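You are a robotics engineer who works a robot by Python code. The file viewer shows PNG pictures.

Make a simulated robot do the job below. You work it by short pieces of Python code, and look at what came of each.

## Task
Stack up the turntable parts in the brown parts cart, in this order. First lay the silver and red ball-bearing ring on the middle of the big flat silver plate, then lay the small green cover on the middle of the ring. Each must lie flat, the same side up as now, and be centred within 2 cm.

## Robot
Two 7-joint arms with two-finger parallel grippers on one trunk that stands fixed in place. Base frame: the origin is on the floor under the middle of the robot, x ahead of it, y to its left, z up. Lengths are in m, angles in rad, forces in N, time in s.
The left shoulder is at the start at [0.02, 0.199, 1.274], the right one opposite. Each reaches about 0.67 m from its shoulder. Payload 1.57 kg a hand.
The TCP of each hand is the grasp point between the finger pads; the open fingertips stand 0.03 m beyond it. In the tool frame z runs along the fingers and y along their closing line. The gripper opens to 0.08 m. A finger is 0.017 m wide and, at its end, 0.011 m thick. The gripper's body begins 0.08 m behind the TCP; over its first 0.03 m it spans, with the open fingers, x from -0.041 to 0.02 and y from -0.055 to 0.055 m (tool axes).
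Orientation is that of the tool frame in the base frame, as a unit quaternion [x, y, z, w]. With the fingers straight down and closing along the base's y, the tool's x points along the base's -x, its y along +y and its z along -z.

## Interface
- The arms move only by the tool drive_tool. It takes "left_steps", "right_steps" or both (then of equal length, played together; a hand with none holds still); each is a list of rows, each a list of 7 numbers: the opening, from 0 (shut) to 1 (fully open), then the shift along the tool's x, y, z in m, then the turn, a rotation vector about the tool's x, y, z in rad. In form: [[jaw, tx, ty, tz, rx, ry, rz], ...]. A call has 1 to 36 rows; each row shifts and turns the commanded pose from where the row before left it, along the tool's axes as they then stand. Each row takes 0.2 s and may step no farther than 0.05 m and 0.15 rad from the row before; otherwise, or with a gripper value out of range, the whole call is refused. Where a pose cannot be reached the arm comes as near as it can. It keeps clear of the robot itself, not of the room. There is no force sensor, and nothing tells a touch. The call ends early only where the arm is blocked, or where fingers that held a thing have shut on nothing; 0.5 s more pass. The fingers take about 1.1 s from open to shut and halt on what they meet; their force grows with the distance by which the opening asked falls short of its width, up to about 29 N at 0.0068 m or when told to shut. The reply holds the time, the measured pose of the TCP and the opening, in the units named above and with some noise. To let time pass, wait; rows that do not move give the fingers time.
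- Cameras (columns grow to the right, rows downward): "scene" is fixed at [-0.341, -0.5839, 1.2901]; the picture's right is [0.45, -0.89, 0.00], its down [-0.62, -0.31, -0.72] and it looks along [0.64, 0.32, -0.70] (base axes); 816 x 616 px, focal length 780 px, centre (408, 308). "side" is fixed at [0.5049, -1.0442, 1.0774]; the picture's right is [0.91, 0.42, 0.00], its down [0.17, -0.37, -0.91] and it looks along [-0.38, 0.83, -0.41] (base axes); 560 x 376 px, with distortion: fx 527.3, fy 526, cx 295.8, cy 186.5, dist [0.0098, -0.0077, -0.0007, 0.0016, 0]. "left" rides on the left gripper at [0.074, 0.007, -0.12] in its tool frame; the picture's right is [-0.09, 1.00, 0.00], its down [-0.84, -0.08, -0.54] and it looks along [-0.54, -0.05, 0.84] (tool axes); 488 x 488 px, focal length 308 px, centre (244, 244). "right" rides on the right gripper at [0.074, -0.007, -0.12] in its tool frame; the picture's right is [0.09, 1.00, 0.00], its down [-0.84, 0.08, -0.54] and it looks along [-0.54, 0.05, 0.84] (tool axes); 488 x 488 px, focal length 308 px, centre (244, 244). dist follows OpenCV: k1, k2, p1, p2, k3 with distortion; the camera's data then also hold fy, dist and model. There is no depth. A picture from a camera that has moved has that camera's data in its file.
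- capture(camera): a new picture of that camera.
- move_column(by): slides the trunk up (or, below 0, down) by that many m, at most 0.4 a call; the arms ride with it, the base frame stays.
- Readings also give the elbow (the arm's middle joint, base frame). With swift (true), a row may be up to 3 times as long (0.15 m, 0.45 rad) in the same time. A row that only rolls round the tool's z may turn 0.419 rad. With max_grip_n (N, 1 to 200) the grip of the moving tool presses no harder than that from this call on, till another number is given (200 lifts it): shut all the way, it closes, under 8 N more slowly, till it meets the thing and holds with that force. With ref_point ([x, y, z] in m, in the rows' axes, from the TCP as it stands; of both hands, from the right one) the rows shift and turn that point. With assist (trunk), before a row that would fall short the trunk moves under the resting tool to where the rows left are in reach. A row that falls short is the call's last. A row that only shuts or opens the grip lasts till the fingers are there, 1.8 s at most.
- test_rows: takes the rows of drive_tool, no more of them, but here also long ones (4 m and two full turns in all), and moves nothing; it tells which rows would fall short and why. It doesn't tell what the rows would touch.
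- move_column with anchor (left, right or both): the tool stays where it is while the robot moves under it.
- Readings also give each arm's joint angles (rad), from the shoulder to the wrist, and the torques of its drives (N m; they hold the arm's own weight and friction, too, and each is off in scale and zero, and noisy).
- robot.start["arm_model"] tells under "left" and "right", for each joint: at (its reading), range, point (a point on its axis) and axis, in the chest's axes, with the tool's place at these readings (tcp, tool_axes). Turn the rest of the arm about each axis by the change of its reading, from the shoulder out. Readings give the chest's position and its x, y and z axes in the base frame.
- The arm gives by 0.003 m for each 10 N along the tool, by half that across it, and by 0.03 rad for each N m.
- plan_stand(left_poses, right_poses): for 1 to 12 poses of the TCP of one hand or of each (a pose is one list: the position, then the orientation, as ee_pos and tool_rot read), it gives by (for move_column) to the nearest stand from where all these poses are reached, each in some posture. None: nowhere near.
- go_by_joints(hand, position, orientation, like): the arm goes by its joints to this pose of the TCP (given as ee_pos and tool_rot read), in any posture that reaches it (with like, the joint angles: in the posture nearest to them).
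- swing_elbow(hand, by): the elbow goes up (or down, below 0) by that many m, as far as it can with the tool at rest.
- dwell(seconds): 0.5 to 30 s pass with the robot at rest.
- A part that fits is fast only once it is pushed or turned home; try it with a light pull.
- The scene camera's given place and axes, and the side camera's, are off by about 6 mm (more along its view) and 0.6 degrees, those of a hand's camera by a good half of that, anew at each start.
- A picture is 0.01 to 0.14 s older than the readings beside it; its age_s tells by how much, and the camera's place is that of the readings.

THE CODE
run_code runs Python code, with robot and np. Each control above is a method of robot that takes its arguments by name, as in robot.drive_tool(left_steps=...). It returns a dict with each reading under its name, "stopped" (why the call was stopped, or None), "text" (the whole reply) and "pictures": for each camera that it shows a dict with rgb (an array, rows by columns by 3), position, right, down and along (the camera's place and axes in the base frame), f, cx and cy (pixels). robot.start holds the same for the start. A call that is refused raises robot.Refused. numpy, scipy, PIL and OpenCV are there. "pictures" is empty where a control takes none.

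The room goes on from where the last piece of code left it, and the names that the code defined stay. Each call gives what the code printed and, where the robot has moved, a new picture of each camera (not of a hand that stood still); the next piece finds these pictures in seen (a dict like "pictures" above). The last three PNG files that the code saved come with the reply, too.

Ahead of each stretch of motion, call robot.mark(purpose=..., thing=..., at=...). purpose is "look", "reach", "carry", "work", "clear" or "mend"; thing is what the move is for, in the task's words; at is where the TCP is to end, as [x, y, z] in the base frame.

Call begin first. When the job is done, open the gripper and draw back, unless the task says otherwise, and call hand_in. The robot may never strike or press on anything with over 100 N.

Request:
begin()

```text
The code runs in /workdir/runs/start0.
t: 0.0
left_ee_pos: [0.2414, -0.0064, 0.8985]
left_tool_rot: [0.0, 1.0, 0.0, 0.001]
left_width: 0.08
left_joint angles: [0.182, -0.195, -0.712, 1.695, -0.03, -1.958, 0.721]
left_joint torques: [4.4, -3.96, -0.22, 3.48, -0.02, 0.01, 0.02]
left_elbow: [0.0806, 0.1346, 1.0505]
right_ee_pos: [0.2095, -0.2796, 0.8895]
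right_tool_rot: [-0.001, 1.0, 0.0, -0.001]
right_width: 0.0803
right_joint angles: [-0.195, 0.923, -0.264, 2.129, 0.782, -1.553, 0.588]
right_joint torques: [3.77, 4.73, 2.32, 3.38, 0.04, 0.0, 0.0]
right_elbow: [0.0168, -0.3846, 1.1248]
trunk travel left (down, up): [-0.649, 0.591]
chest position: [-0.0001, -0.0008, 1.2731]
chest axes: [[1.0, 0.0, 0.0], [0.0, 1.0, 0.0], [0.0, 0.0, 1.0]]
at 0 s; pictures: scene, right, left, side
```

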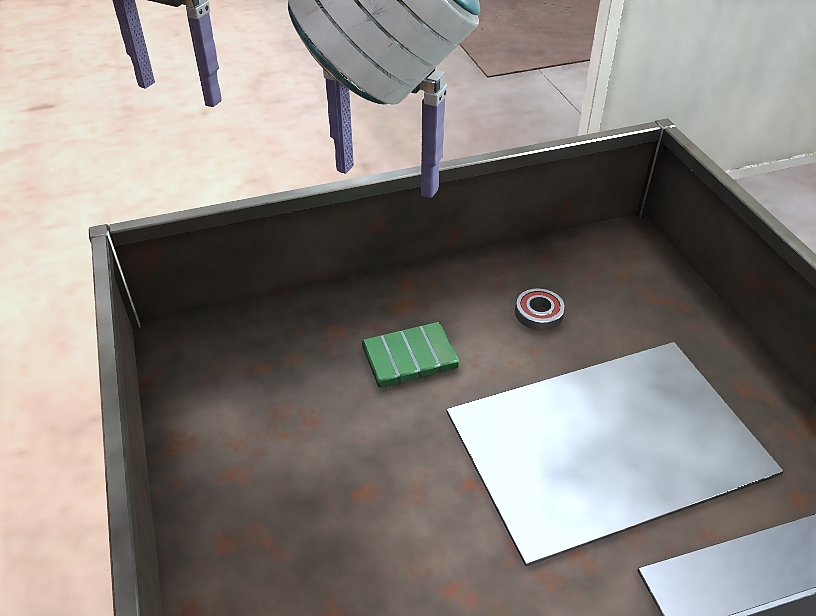

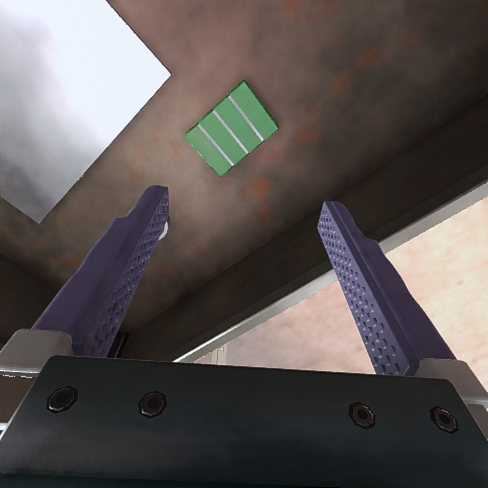

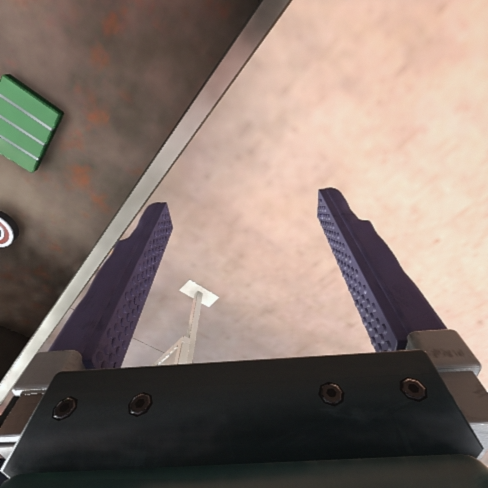

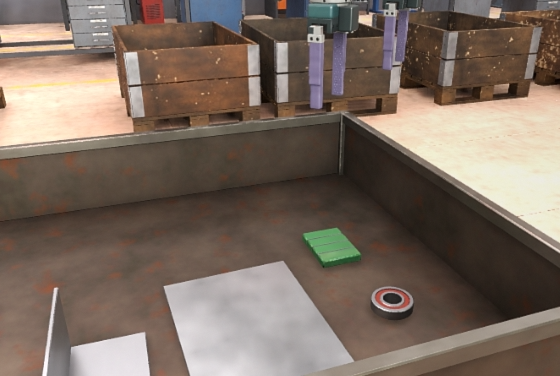

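```python
import json
S=robot.start
print(S.keys())
for k,v in S.items():
    if k not in('pictures','text'): print(k,v)
for n,p in S['pictures'].items():
    print(n,{k:(v if k!='rgb' else v.shape) for k,v in p.items()})
import os; print(os.getcwd(), os.listdir('.'))
```

```text
dict_keys(['stopped', 'text', 't', 'left_ee_pos', 'left_tool_rot', 'left_width', 'left_joint angles', 'left_joint torques', 'left_elbow', 'right_ee_pos', 'right_tool_rot', 'right_width', 'right_joint angles', 'right_joint torques', 'right_elbow', 'trunk travel left (down, up)', 'chest position', 'chest axes', 'pictures', 'arm_model'])
stopped None
t 0.0
left_ee_pos [0.2414, -0.0064, 0.8985]
left_tool_rot [0.0, 1.0, 0.0, 0.001]
left_width 0.08
left_joint angles [0.182, -0.195, -0.712, 1.695, -0.03, -1.958, 0.721]
left_joint torques [4.4, -3.96, -0.22, 3.48, -0.02, 0.01, 0.02]
left_elbow [0.0806, 0.1346, 1.0505]
right_ee_pos [0.2095, -0.2796, 0.8895]
right_tool_rot [-0.001, 1.0, 0.0, -0.001]
right_width 0.0803
right_joint angles [-0.195, 0.923, -0.264, 2.129, 0.782, -1.553, 0.588]
right_joint torques [3.77, 4.73, 2.32, 3.38, 0.04, 0.0, 0.0]
right_elbow [0.0168, -0.3846, 1.1248]
trunk travel left (down, up) [-0.649, 0.591]
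chest position [-0.0001, -0.0008, 1.2731]
chest axes [[1.0, 0.0, 0.0], [0.0, 1.0, 0.0], [0.0, 0.0, 1.0]]
arm_model {'left': {'at': [0.18082, -0.19618, -0.71157, 1.69437, -0.03002, -1.95896, 0.72169], 'range': [[-1.15192, 2.96706], [-0.40143, 2.56563], [-2.56563, 2.56563], [0.03491, 2.51327], [-2.86234, 2.86234], [-2.00713, 2.00713], [-3.00197, 3.00197]], 'point': [[0.02, 0.1378, 0.0], [0.02, 0.1989, 0.0], [0.0327, 0.1849, -0.0692], [0.0811, 0.1355, -0.2239], [0.1371, 0.0852, -0.2214], [0.2415, -0.0066, -0.1646], [0.2415, -0.0066, -0.2196]], 'axis': [[0.0, -1.0, 0.0], [0.9837, 0.0, 0.1799], [-0.1764, 0.195, 0.9648], [-0.6689, -0.7428, 0.0278], [-0.6948, 0.6115, -0.3785], [-0.6607, -0.7507, 0.0], [0.0, 0.0, 1.0]], 'slides': [False, False, False, False, False, False, False], 'tcp': [0.2415, -0.0066, -0.3746], 'tool_axes': [[-1.0, 0.0001, 0.0], [0.0001, 1.0, 0.0], [0.0, 0.0, -1.0]]}, 'right': {'at': [-0.19478, 0.9238, -0.26354, 2.12843, 0.78243, -1.55264, 0.58748], 'range': [[-1.15192, 2.96706], [-0.40143, 2.56563], [-2.56563, 2.56563], [0.03491, 2.51327], [-2.86234, 2.86234], [-2.00713, 2.00713], [-3.00197, 3.00197]], 'point': [[0.02, -0.1378, 0.0], [0.02, -0.1989, 0.0], [0.0116, -0.2562, -0.0424], [0.0159, -0.3857, -0.1517], [0.0846, -0.362, -0.1716], [0.2094, -0.2786, -0.1744], [0.2094, -0.2786, -0.2294]], 'axis': [[0.0, -1.0, 0.0], [-0.9811, 0.0, 0.1935], [-0.1166, -0.7979, -0.5914], [0.4047, -0.5819, 0.7054], [0.8313, 0.5555, -0.0186], [0.5556, -0.8314, 0.0007], [0.0, -0.0008, -1.0]], 'slides': [False, False, False, False, False, False, False], 'tcp': [0.2094, -0.2788, -0.3844], 'tool_axes': [[-1.0, -0.0015, 0.0], [-0.0015, 1.0, -0.0008], [0.0, -0.0008, -1.0]]}}
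scene {'position': array([-0.341 , -0.5839,  1.2901]), 'right': array([ 0.4482, -0.8939,  0.    ]), 'down': array([-0.6244, -0.3131, -0.7156]), 'along': array([ 0.6397,  0.3208, -0.6985]), 'f': 779.6, 'cx': 408.0, 'cy': 308.0, 'age_s': 0.028, 'rgb': (616, 816, 3)}
right {'position': array([ 0.1365, -0.2856,  1.0101]), 'right': array([-9.250e-02,  9.957e-01, -4.000e-04]), 'down': array([0.8373, 0.078 , 0.5413]), 'along': array([ 0.539 ,  0.0498, -0.8409]), 'f': 308.0, 'cx': 244.0, 'cy': 244.0, 'age_s': 0.026, 'rgb': (488, 488, 3)}
left {'position': array([1.669e-01, 1.000e-03, 1.018e+00]), 'right': array([ 9.190e-02,  9.957e-01, -5.000e-04]), 'down': array([ 0.8373, -0.077 ,  0.5412]), 'along': array([ 0.5389, -0.0501, -0.8409]), 'f': 308.0, 'cx': 244.0, 'cy': 244.0, 'age_s': 0.02, 'rgb': (488, 488, 3)}
side {'position': array([ 0.5049, -1.0442,  1.0774]), 'right': array([0.9065, 0.4222, 0.    ]), 'down': array([ 0.1744, -0.3744, -0.9107]), 'along': array([-0.3845,  0.8256, -0.413 ]), 'f': 527.3, 'cx': 295.8, 'cy': 186.5, 'fy': 526.0, 'dist': array([ 0.0098, -0.0077, -0.0007,  0.0016,  0.    ]), 'model': 'radial', 'age_s': 0.041, 'rgb': (376, 560, 3)}
/workdir/runs/start0 ['now.json', '.link', '.new', '.mark', '.shown', 'printed.txt', 'pics']
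at 0 s; pictures: none, as the robot has not moved
```

```python
from PIL import Image, ImageDraw
import cv2
from scipy.spatial.transform import Rotation as Rot
P0=S['pictures']
def crop(p,box,name,s=6,grid=10,marks=()):
    im=Image.fromarray(p['rgb']).crop(box); w,h=im.size
    im=im.resize((w*s,h*s),Image.BICUBIC); d=ImageDraw.Draw(im)
    x0,y0=box[:2]
    if grid:
        for x in range((x0//grid+1)*grid,box[2],grid):
            X=(x-x0+.5)*s; d.line([X,0,X,8],fill='yellow'); d.text((X+2,8),str(x),fill='yellow')
        for y in range((y0//grid+1)*grid,box[3],grid):
            Y=(y-y0+.5)*s; d.line([0,Y,8,Y],fill='yellow'); d.text((10,Y-5),str(y),fill='yellow')
    for (u,v) in marks:
        X=(u-x0+.5)*s;Y=(v-y0+.5)*s; d.line([X-5,Y,X+5,Y],fill='magenta'); d.line([X,Y-5,X,Y+5],fill='magenta')
    im.save(name)
def ray(p,u,v):
    fy=p.get('fy',p['f'])
    if 'dist' in p:
        K=np.array([[p['f'],0,p['cx']],[0,fy,p['cy']],[0,0,1]])
        x,y=cv2.undistortPoints(np.array([[[u,v]]],float),K,np.array(p['dist'],float))[0,0]
    else: x=(u-p['cx'])/p['f'];y=(v-p['cy'])/fy
    d=p['along']+x*p['right']+y*p['down']; return np.array(p['position'],float),d/np.linalg.norm(d)
def onz(p,u,v,z):
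    o,d=ray(p,u,v); return o+d*(z-o[2])/d[2]
def proj(p,X):
    r=np.asarray(X,float)-p['position']; z=r@p['along']; x=r@p['right']/z;y=r@p['down']/z
    if 'dist' in p:
        k1,k2,p1,p2,k3=p['dist'];r2=x*x+y*y;k=1+k1*r2+k2*r2*r2+k3*r2**3
        x,y=x*k+2*p1*x*y+p2*(r2+2*x*x),y*k+p1*(r2+2*y*y)+2*p2*x*y
    return np.array([p['cx']+p['f']*x,p['cy']+p.get('fy',p['f'])*y]).T
def tri(obs):
    A=np.zeros((3,3));b=np.zeros(3)
    for p,u,v in obs:
        o,d=ray(p,u,v);M=np.eye(3)-np.outer(d,d);A+=M;b+=M@o
    X=np.linalg.solve(A,b)
    return X,[np.round(proj(p,X)-(u,v),1) for p,u,v in obs]
crop(P0['scene'],(350,270,590,420),'a.png',5)
crop(P0['side'],(270,210,440,335),'b.png',7)
crop(P0['right'],(140,50,300,250),'c.png',5)
```

```text
at 0 s; pictures: a.png, b.png, c.png
```

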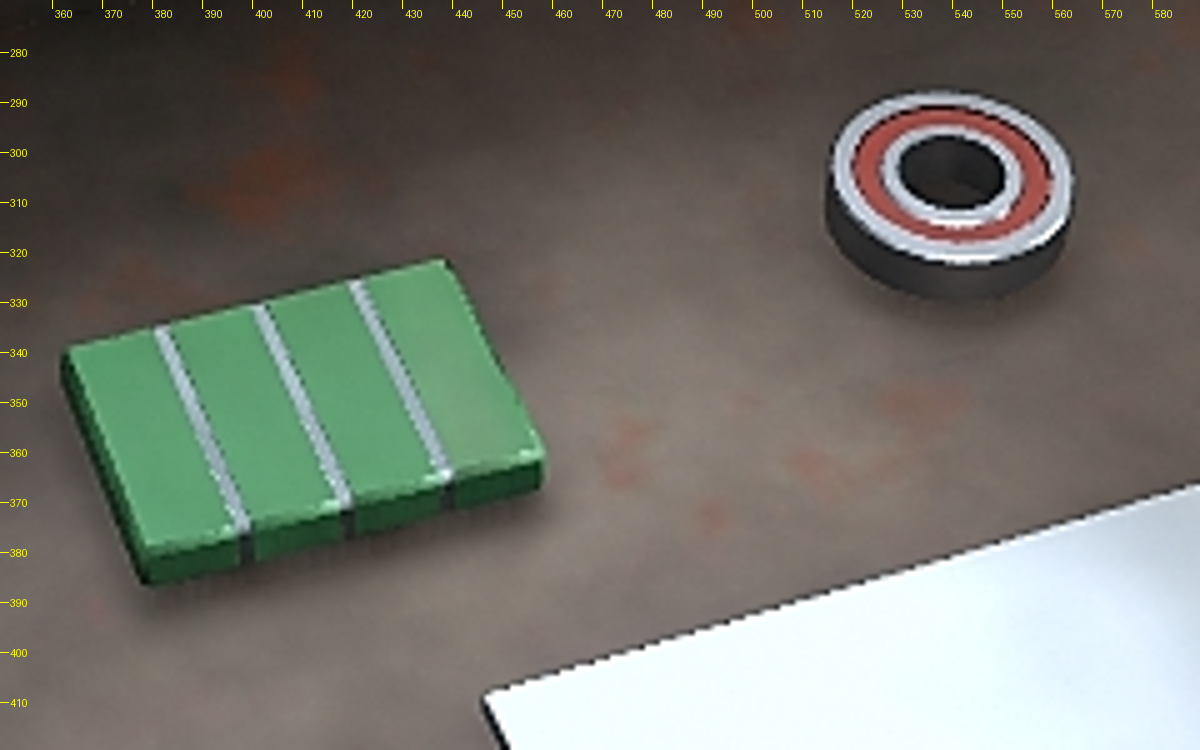

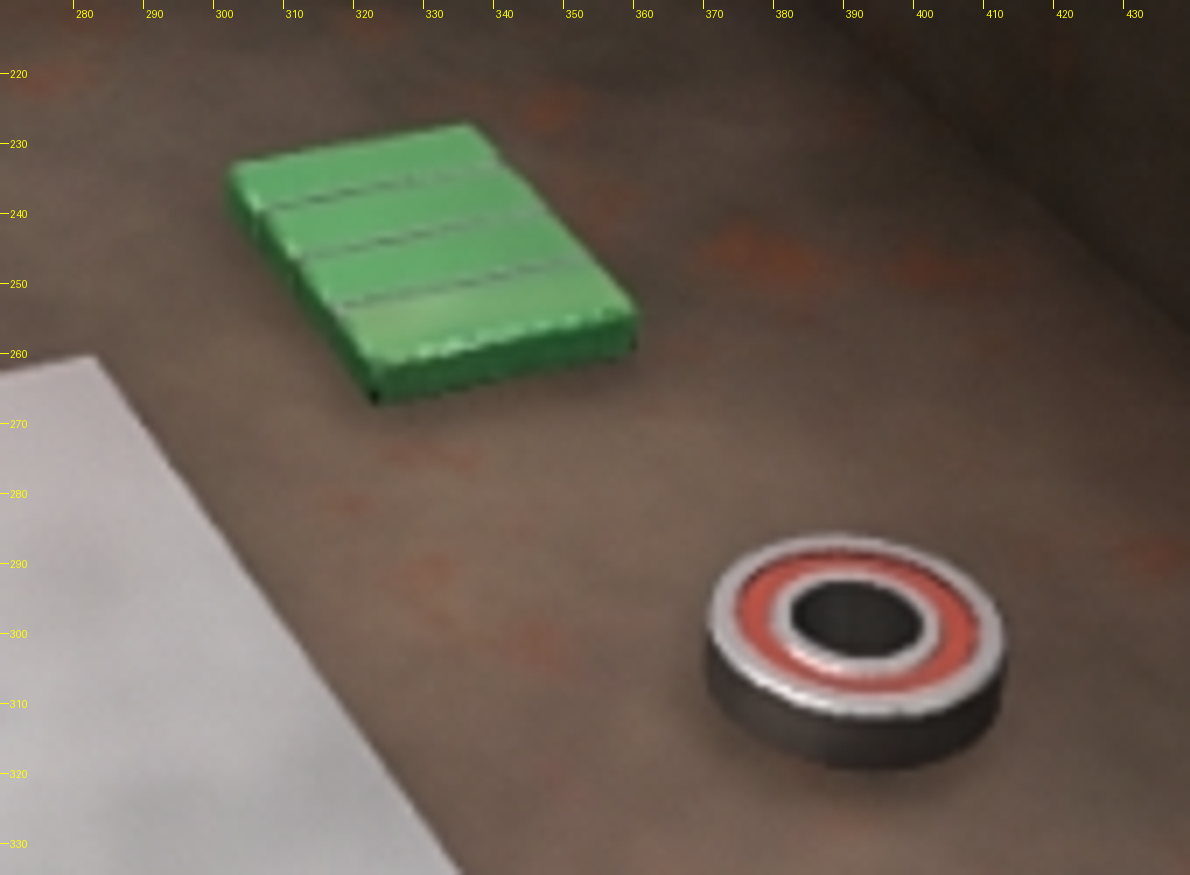

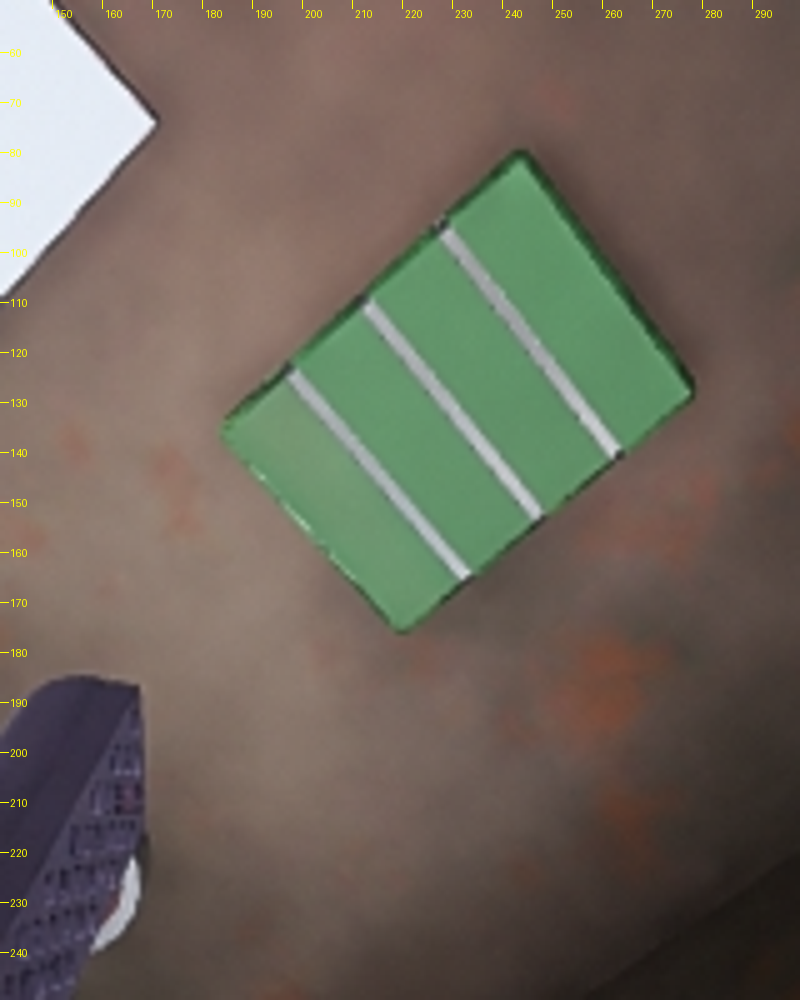

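```python
crop(P0['scene'],(430,320,816,600),'a.png',4,20)
crop(P0['side'],(140,240,380,376),'b.png',5)
crop(P0['left'],(0,60,100,270),'c.png',5)
```

```text
at 0 s; pictures: a.png, b.png, c.png
```

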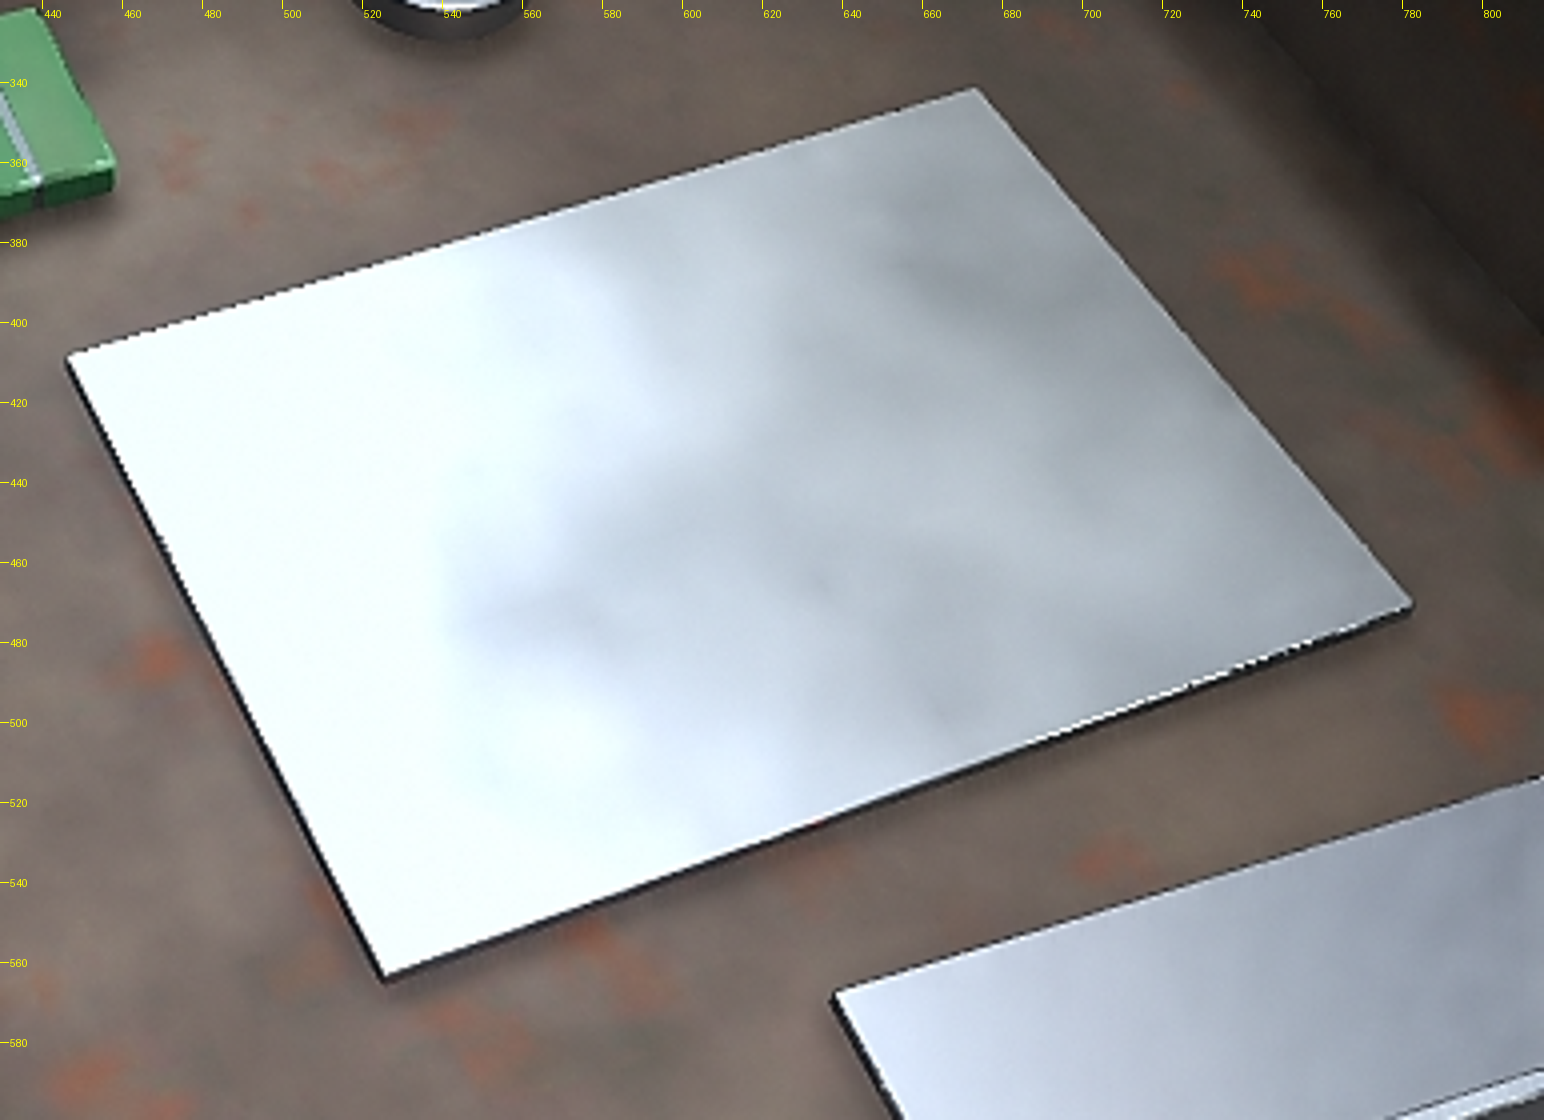

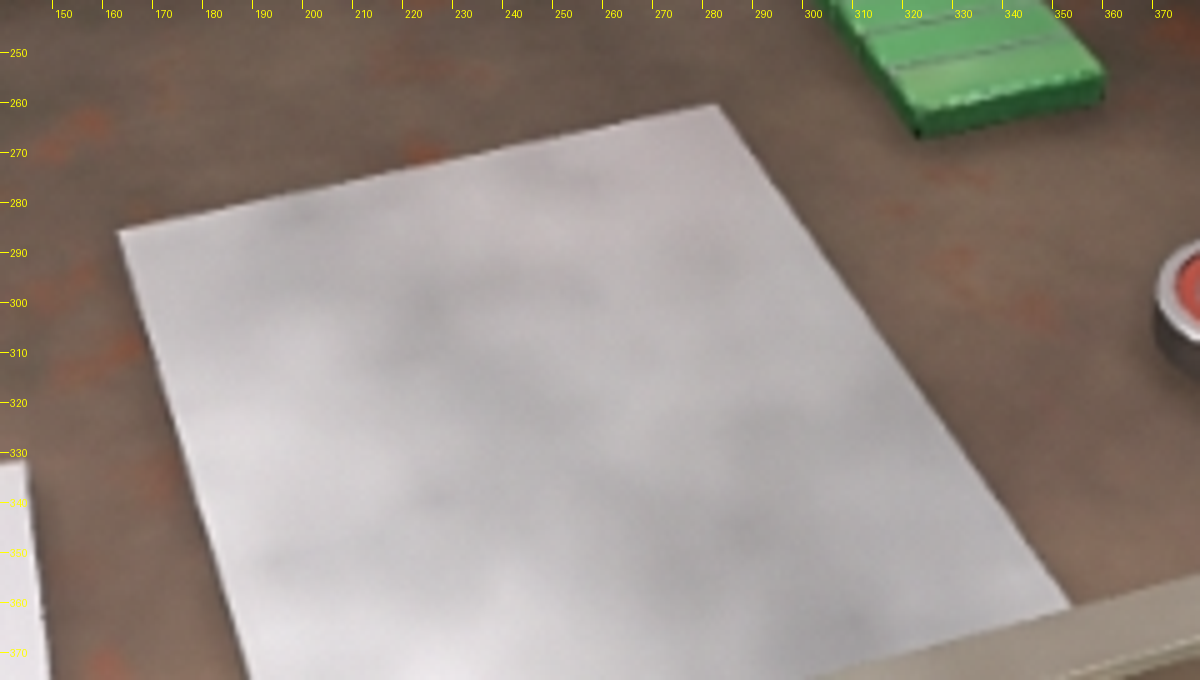

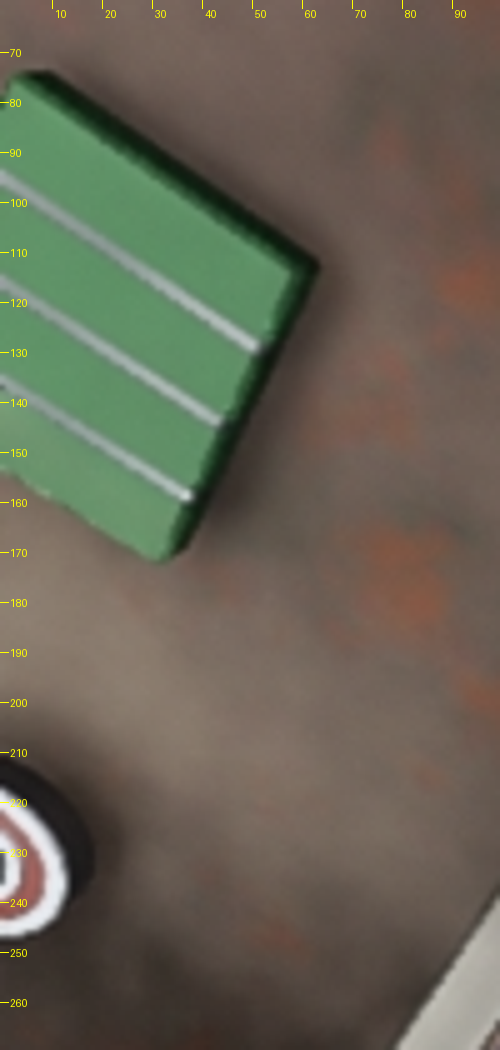

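```python
sc,sd,rc,lc=P0['scene'],P0['side'],P0['right'],P0['left']
pts={
'A':[(sc,362.7,339),(rc,278,128.5),(sd,336.5,227.3),(lc,58,113.5)],
'B':[(sc,438.5,321.3),(rc,220,176),(sd,360.5,254),(lc,31,172)],
'C':[(sc,458,360.5),(rc,183.5,136),(sd,323,261.5)],
'D':[(sc,378.5,379.5),(rc,243.5,81),(sd,302.5,233),(lc,2.5,75)],
'P1':[(sc,446.3,408.2),(sd,283,260.2),(rc,171,74)],
'P2':[(sc,673.3,341.3),(rc,40,223)],
'P4':[(sc,525.8,562.8),(sd,163.2,285.8)],
'R':[(sc,540,304.3),(sd,392,298.3)],
'K1top':[(sc,98,230),(sd,345,113)],
'K1bot':[(sc,139,327),(sd,342,174)],
}
T={}
for k,o in pts.items():
    T[k],r=tri(o);print(k,T[k].round(4),r)
for a,b in ['AB','BC','CD','DA']: print(a,b,np.linalg.norm(T[a]-T[b]))
z=T['P1'][2]
for q in [(446.3,408.2),(673.3,341.3),(782.5,470),(525.8,562.8)]: print(onz(sc,*q,z))
zt=T['K1top'][2]
for q in [(98,230),(666,123),(816,268),(122,616)]: print('rim',onz(sc,*q,zt))
for q in [(345,113),(0,152),(560,265),(560,320),(340,372)]: print('rim side',onz(sd,*q,zt))
crop(P0['right'],(0,170,200,370),'a.png',5)
crop(P0['scene'],(90,0,470,210),'b.png',4)
crop(P0['side'],(290,0,430,125),'c.png',8)
```

```text
A [ 0.216  -0.2388  0.6057] [array([-3.2, -3. ]), array([-2.5, -3.4]), array([1.8, 1.3]), array([-1.1, -0.3])]
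B [ 0.2854 -0.308   0.605 ] [array([-3., -3.]), array([-2.3, -2.7]), array([1.8, 1.4]), array([-1.1, -0.6])]
C [ 0.2364 -0.3571  0.6055] [array([-2.6, -3. ]), array([-2.8, -3.2]), array([1.3, 1.4])]
D [ 0.1683 -0.2863  0.6055] [array([-3.2, -3.3]), array([-2.5, -2.9]), array([1.5, 1.8]), array([-1.6, -1.1])]
P1 [ 0.1698 -0.3721  0.5984] [array([-3.2, -2.7]), array([0.8, 1.6]), array([-3.2, -2.7])]
P2 [ 0.3972 -0.581   0.5878] [array([ 0.3, -0.4]), array([ 0.3, -0.3])]
P4 [ 0.0328 -0.5199  0.6015] [array([-1.6, -2.9]), array([-1.6,  1.1])]
R [ 0.3639 -0.415   0.611 ] [array([-0.7, -1.9]), array([-1.2,  1.2])]
K1top [0.121  0.0398 0.7386] [array([-0.2, -0.9]), array([-0.2,  0.3])]
K1bot [0.1216 0.0276 0.5917] [array([-0.9, -3.5]), array([-1.2,  1.5])]
A B 0.09795290148504847
B C 0.06937506734611891
C D 0.09816013253384155
D A 0.06736229893743644
[ 0.16782877 -0.37681905  0.5983731 ]
[ 0.38534486 -0.58083582  0.5983731 ]
[ 0.25115931 -0.72569786  0.5983731 ]
[ 0.03243051 -0.52202838  0.5983731 ]
rim [0.1198998  0.03852934 0.7386358 ]
rim [ 0.63553099 -0.48035045  0.7386358 ]
rim [ 0.41421979 -0.6930237   0.7386358 ]
rim [-0.21252678 -0.28881969  0.7386358 ]
rim side [0.12049625 0.04276468 0.7386358 ]
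rim side [-0.36192128 -0.45662356  0.7386358 ]
rim side [ 0.56275861 -0.4387667   0.7386358 ]
rim side [ 0.56374349 -0.54861684  0.7386358 ]
rim side [ 0.39075095 -0.70775962  0.7386358 ]
at 0 s; pictures: a.png, b.png, c.png
```

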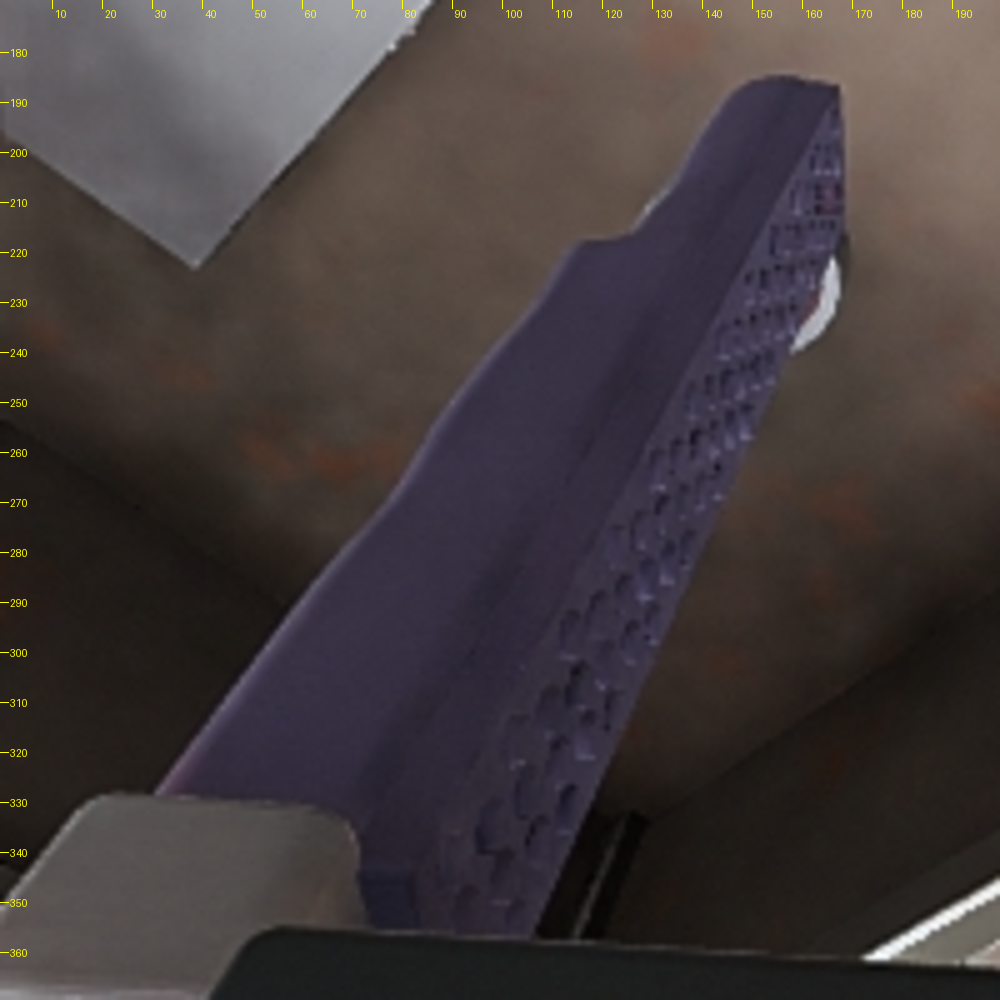

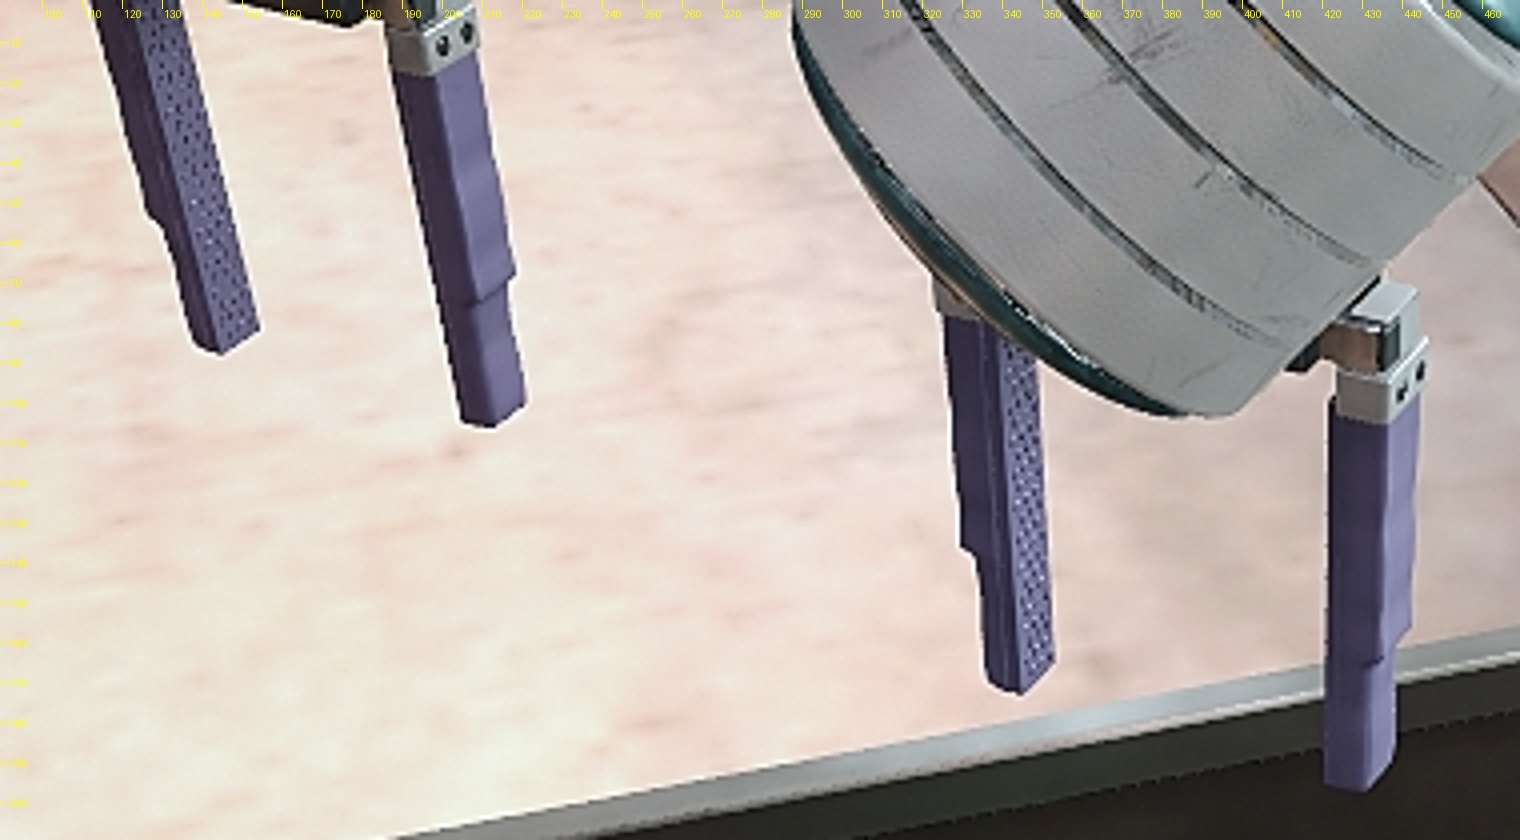

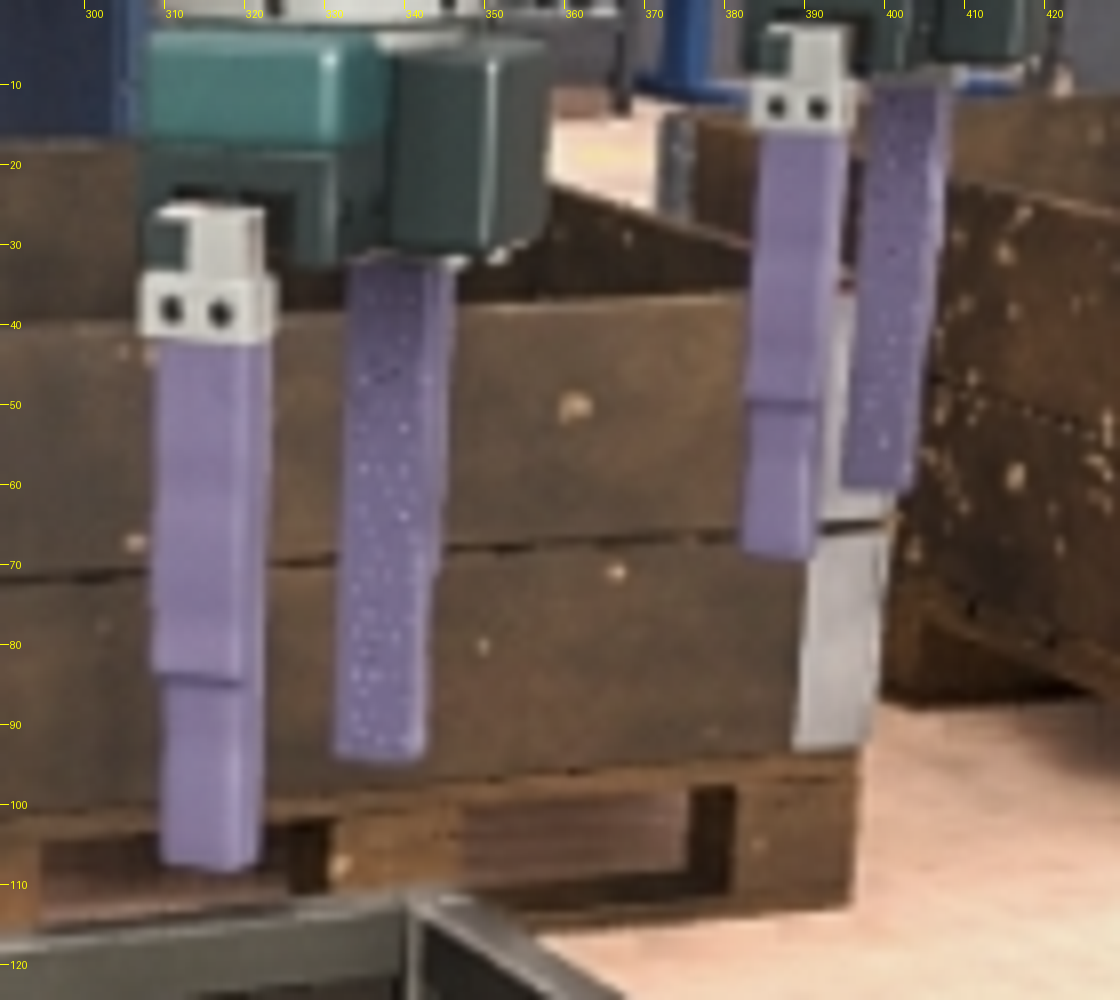

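```python
crop(P0['right'],(140,170,360,240),'a.png',6)
crop(P0['left'],(140,170,360,240),'b.png',6)
for h,c in(('right',rc),('left',lc)):
  for sy in(1,-1):
    for sx in(-1,1):
        X=np.array(S[h+'_ee_pos'])+[sx*.0085,sy*.04,-.03]
        print(h,sy,sx,proj(sc,X).round(1),proj(sd,X).round(1),proj(c,X).round(1))
```

```text
right 1 -1 [341.3 166. ] [334.7  92.3] [319.1 199. ]
right 1 1 [350.  157.2] [344.4  93.4] [312.3 226.7]
right -1 -1 [415.1 187.7] [315.8 104.2] [167.3 185.8]
right -1 1 [423.  178.3] [326.1 105.5] [168.6 214.9]
left 1 -1 [140.7  81.3] [397.8  59.3] [318.5 189.7]
left 1 1 [150.9  74.6] [406.  60.] [317.3 218.6]
left -1 -1 [199.3  97.7] [386.8  66.6] [166.7 202.6]
left -1 1 [209.   90.7] [395.5  67.4] [173.6 230.2]
at 0 s; pictures: a.png, b.png
```

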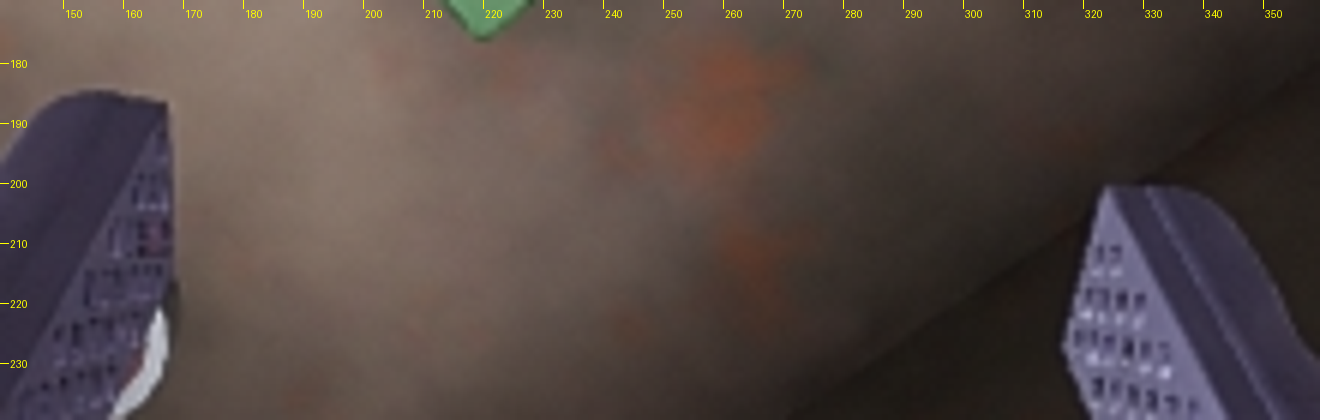

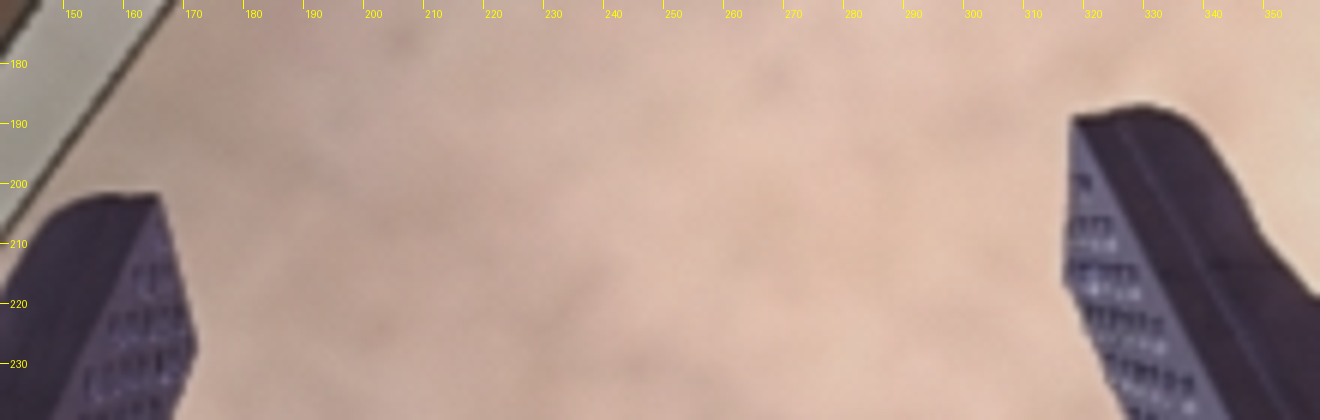

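```python
from scipy.optimize import least_squares
def corr(p,c):
    M=np.array([p['right'],p['down'],p['along']],float).T
    U,_,Vt=np.linalg.svd(M);M=U@Vt
    q=dict(p);q['position']=np.array(p['position'])+M@c[:3]
    M2=M@Rot.from_rotvec(c[3:6]).as_matrix()
    q['right'],q['down'],q['along']=M2.T;return q
cams=['scene','side','right','left']
OBS=[] # (camname,pic,pointname or known xyz,u,v,sigma)
def add(n,p,k,u,v,s=.7): OBS.append((n,{a:b for a,b in p.items() if a!='rgb'},k,u,v,s))
nm={id(sc):'scene',id(sd):'side',id(rc):'right',id(lc):'left'}
pts['P2']=[(sc,673.3,341.3),(rc,38.7,223.3)]
pts['P3']=[(sc,782.5,470)]
for k,o in pts.items():
    for p,u,v in o: add(nm[id(p)],p,k,u,v,2 if k[0]=='K' else (.5 if k[0] in 'PR' else .9))
def tip(St,h,sx,sy): # sx,sy in tool axes
    return np.array(St[h+'_ee_pos'])+Rot.from_quat(St[h+'_tool_rot']).apply([sx*.0082,sy*St[h+'_width']/2,.03])
for n,h,sx,sy,u,v in [('scene','right',1,1,344.3,172.8),('scene','right',-1,1,353.2,164.3),('scene','left',1,1,144.5,88),('scene','left',-1,1,154.3,81.3),
 ('side','right',1,1,331,93.8),('side','right',-1,1,340.7,94.8),('side','left',1,1,394.5,60.3),('side','left',-1,1,402,61),
 ('right','right',1,-1,167.3,186.5),('right','right',-1,-1,168.3,214),('right','right',1,1,323.7,200.3),('right','right',-1,1,316.5,227),
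 ('left','left',1,-1,166,201.8),('left','left',-1,-1,172.5,228),('left','left',1,1,318,188.7),('left','left',-1,1,316.5,216.3)]:
    add(n,P0[n],tip(S,h,sx,sy),u,v,1.0 if n in('scene','side') else 1.0)
def model(g):
    d={}
    def rect(names,cx,cy,z,a,L,W):
        e=np.array([np.cos(a),np.sin(a),0]);f=np.array([-e[1],e[0],0]);c=np.array([cx,cy,z])
        for n,(i,j) in zip(names,[(-1,1),(1,1),(1,-1),(-1,-1)]): d[n]=c+i*L/2*e+j*W/2*f
    rect('ABCD',*g[0:6]);rect(['P1','P2','P3','P4'],*g[6:12])
    d['R']=g[12:15];d['K1top']=g[15:18];d['K1bot']=g[18:21]
    return d
g0=np.r_[.226,-.297,.605,-.785,.098,.068, .21,-.55,.598,-.75,.3,.2,T['R'],T['K1top'],T['K1bot']]
pri=np.r_[[.004,.004,.007,.007,.007,.007]*2,[.002,.002,.004,.004,.004,.004]*2]
def res(x):
    C={n:x[6*i:6*i+6] for i,n in enumerate(cams)};d=model(x[24:]);r=[x[:24]/pri]
    for n,p,k,u,v,s in OBS:
        X=d[k] if isinstance(k,str) else k
        r.append((proj(corr(p,C[n]),X)-(u,v))/s)
    return np.concatenate(r)
def fit():
    global C,G,D
    f=least_squares(res,np.r_[np.zeros(24),g0],x_scale=.01)
    sg=np.sqrt(np.diag(np.linalg.inv(f.jac.T@f.jac)))
    C={n:f.x[6*i:6*i+6] for i,n in enumerate(cams)};G=f.x[24:];D=model(G)
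    print('cost',f.cost,len(f.fun),'max',np.abs(f.fun).max())
    for n in cams:print(n,C[n].round(4))
    for n,a,b in(('cover',0,6),('plate',6,12),('ring',12,15),('K',15,21)):print(n,G[a:b].round(4),sg[24+a:24+b].round(4))
np.set_printoptions(suppress=True,linewidth=150)
fit()
s2=corr(sc,C['scene']);d2=corr(sd,C['side'])
def circ(c,r,n=24): a=np.linspace(0,2*np.pi,n,endpoint=False);return [np.array(c)+[r*np.cos(t),r*np.sin(t),0] for t in a]
for p,box,n in((s2,(500,275,580,340),'a.png'),(d2,(360,275,425,330),'b.png')):
    m=[proj(p,X) for X in circ(D['R'],.031)+circ(D['R']-[0,0,.016],.031)]
    crop(p,box,n,12,10,m)
m=[proj(s2,D[k]-[0,0,h]) for k in 'ABCD' for h in(0,.011)]
crop(s2,(350,310,470,420),'c.png',8,10,m)
```

```text
cost 8.300575157410794 114 max 0.9627249314176616
scene [-0.0019 -0.0025  0.0025  0.0056 -0.0027  0.0019]
side [ 0.0018 -0.0007 -0.0054 -0.0004  0.0044 -0.0013]
right [-0.0012 -0.0003  0.0037  0.0022  0.0009 -0.0039]
left [ 0.0005  0.0005  0.0002 -0.0025 -0.0005 -0.0016]
cover [ 0.2294 -0.2952  0.6075 -0.7888  0.0974  0.0676] [0.0008 0.0008 0.0014 0.0059 0.0008 0.0007]
plate [ 0.2141 -0.5439  0.6003 -0.7518  0.2985  0.1989] [0.0012 0.0015 0.0016 0.0026 0.0016 0.0009]
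ring [ 0.3705 -0.4083  0.6099] [0.0013 0.0014 0.0016]
K [0.1266 0.049  0.7399 0.127  0.0367 0.5903] [0.0031 0.0047 0.0039 0.0032 0.0049 0.0049]
at 0 s; pictures: a.png, b.png, c.png
```

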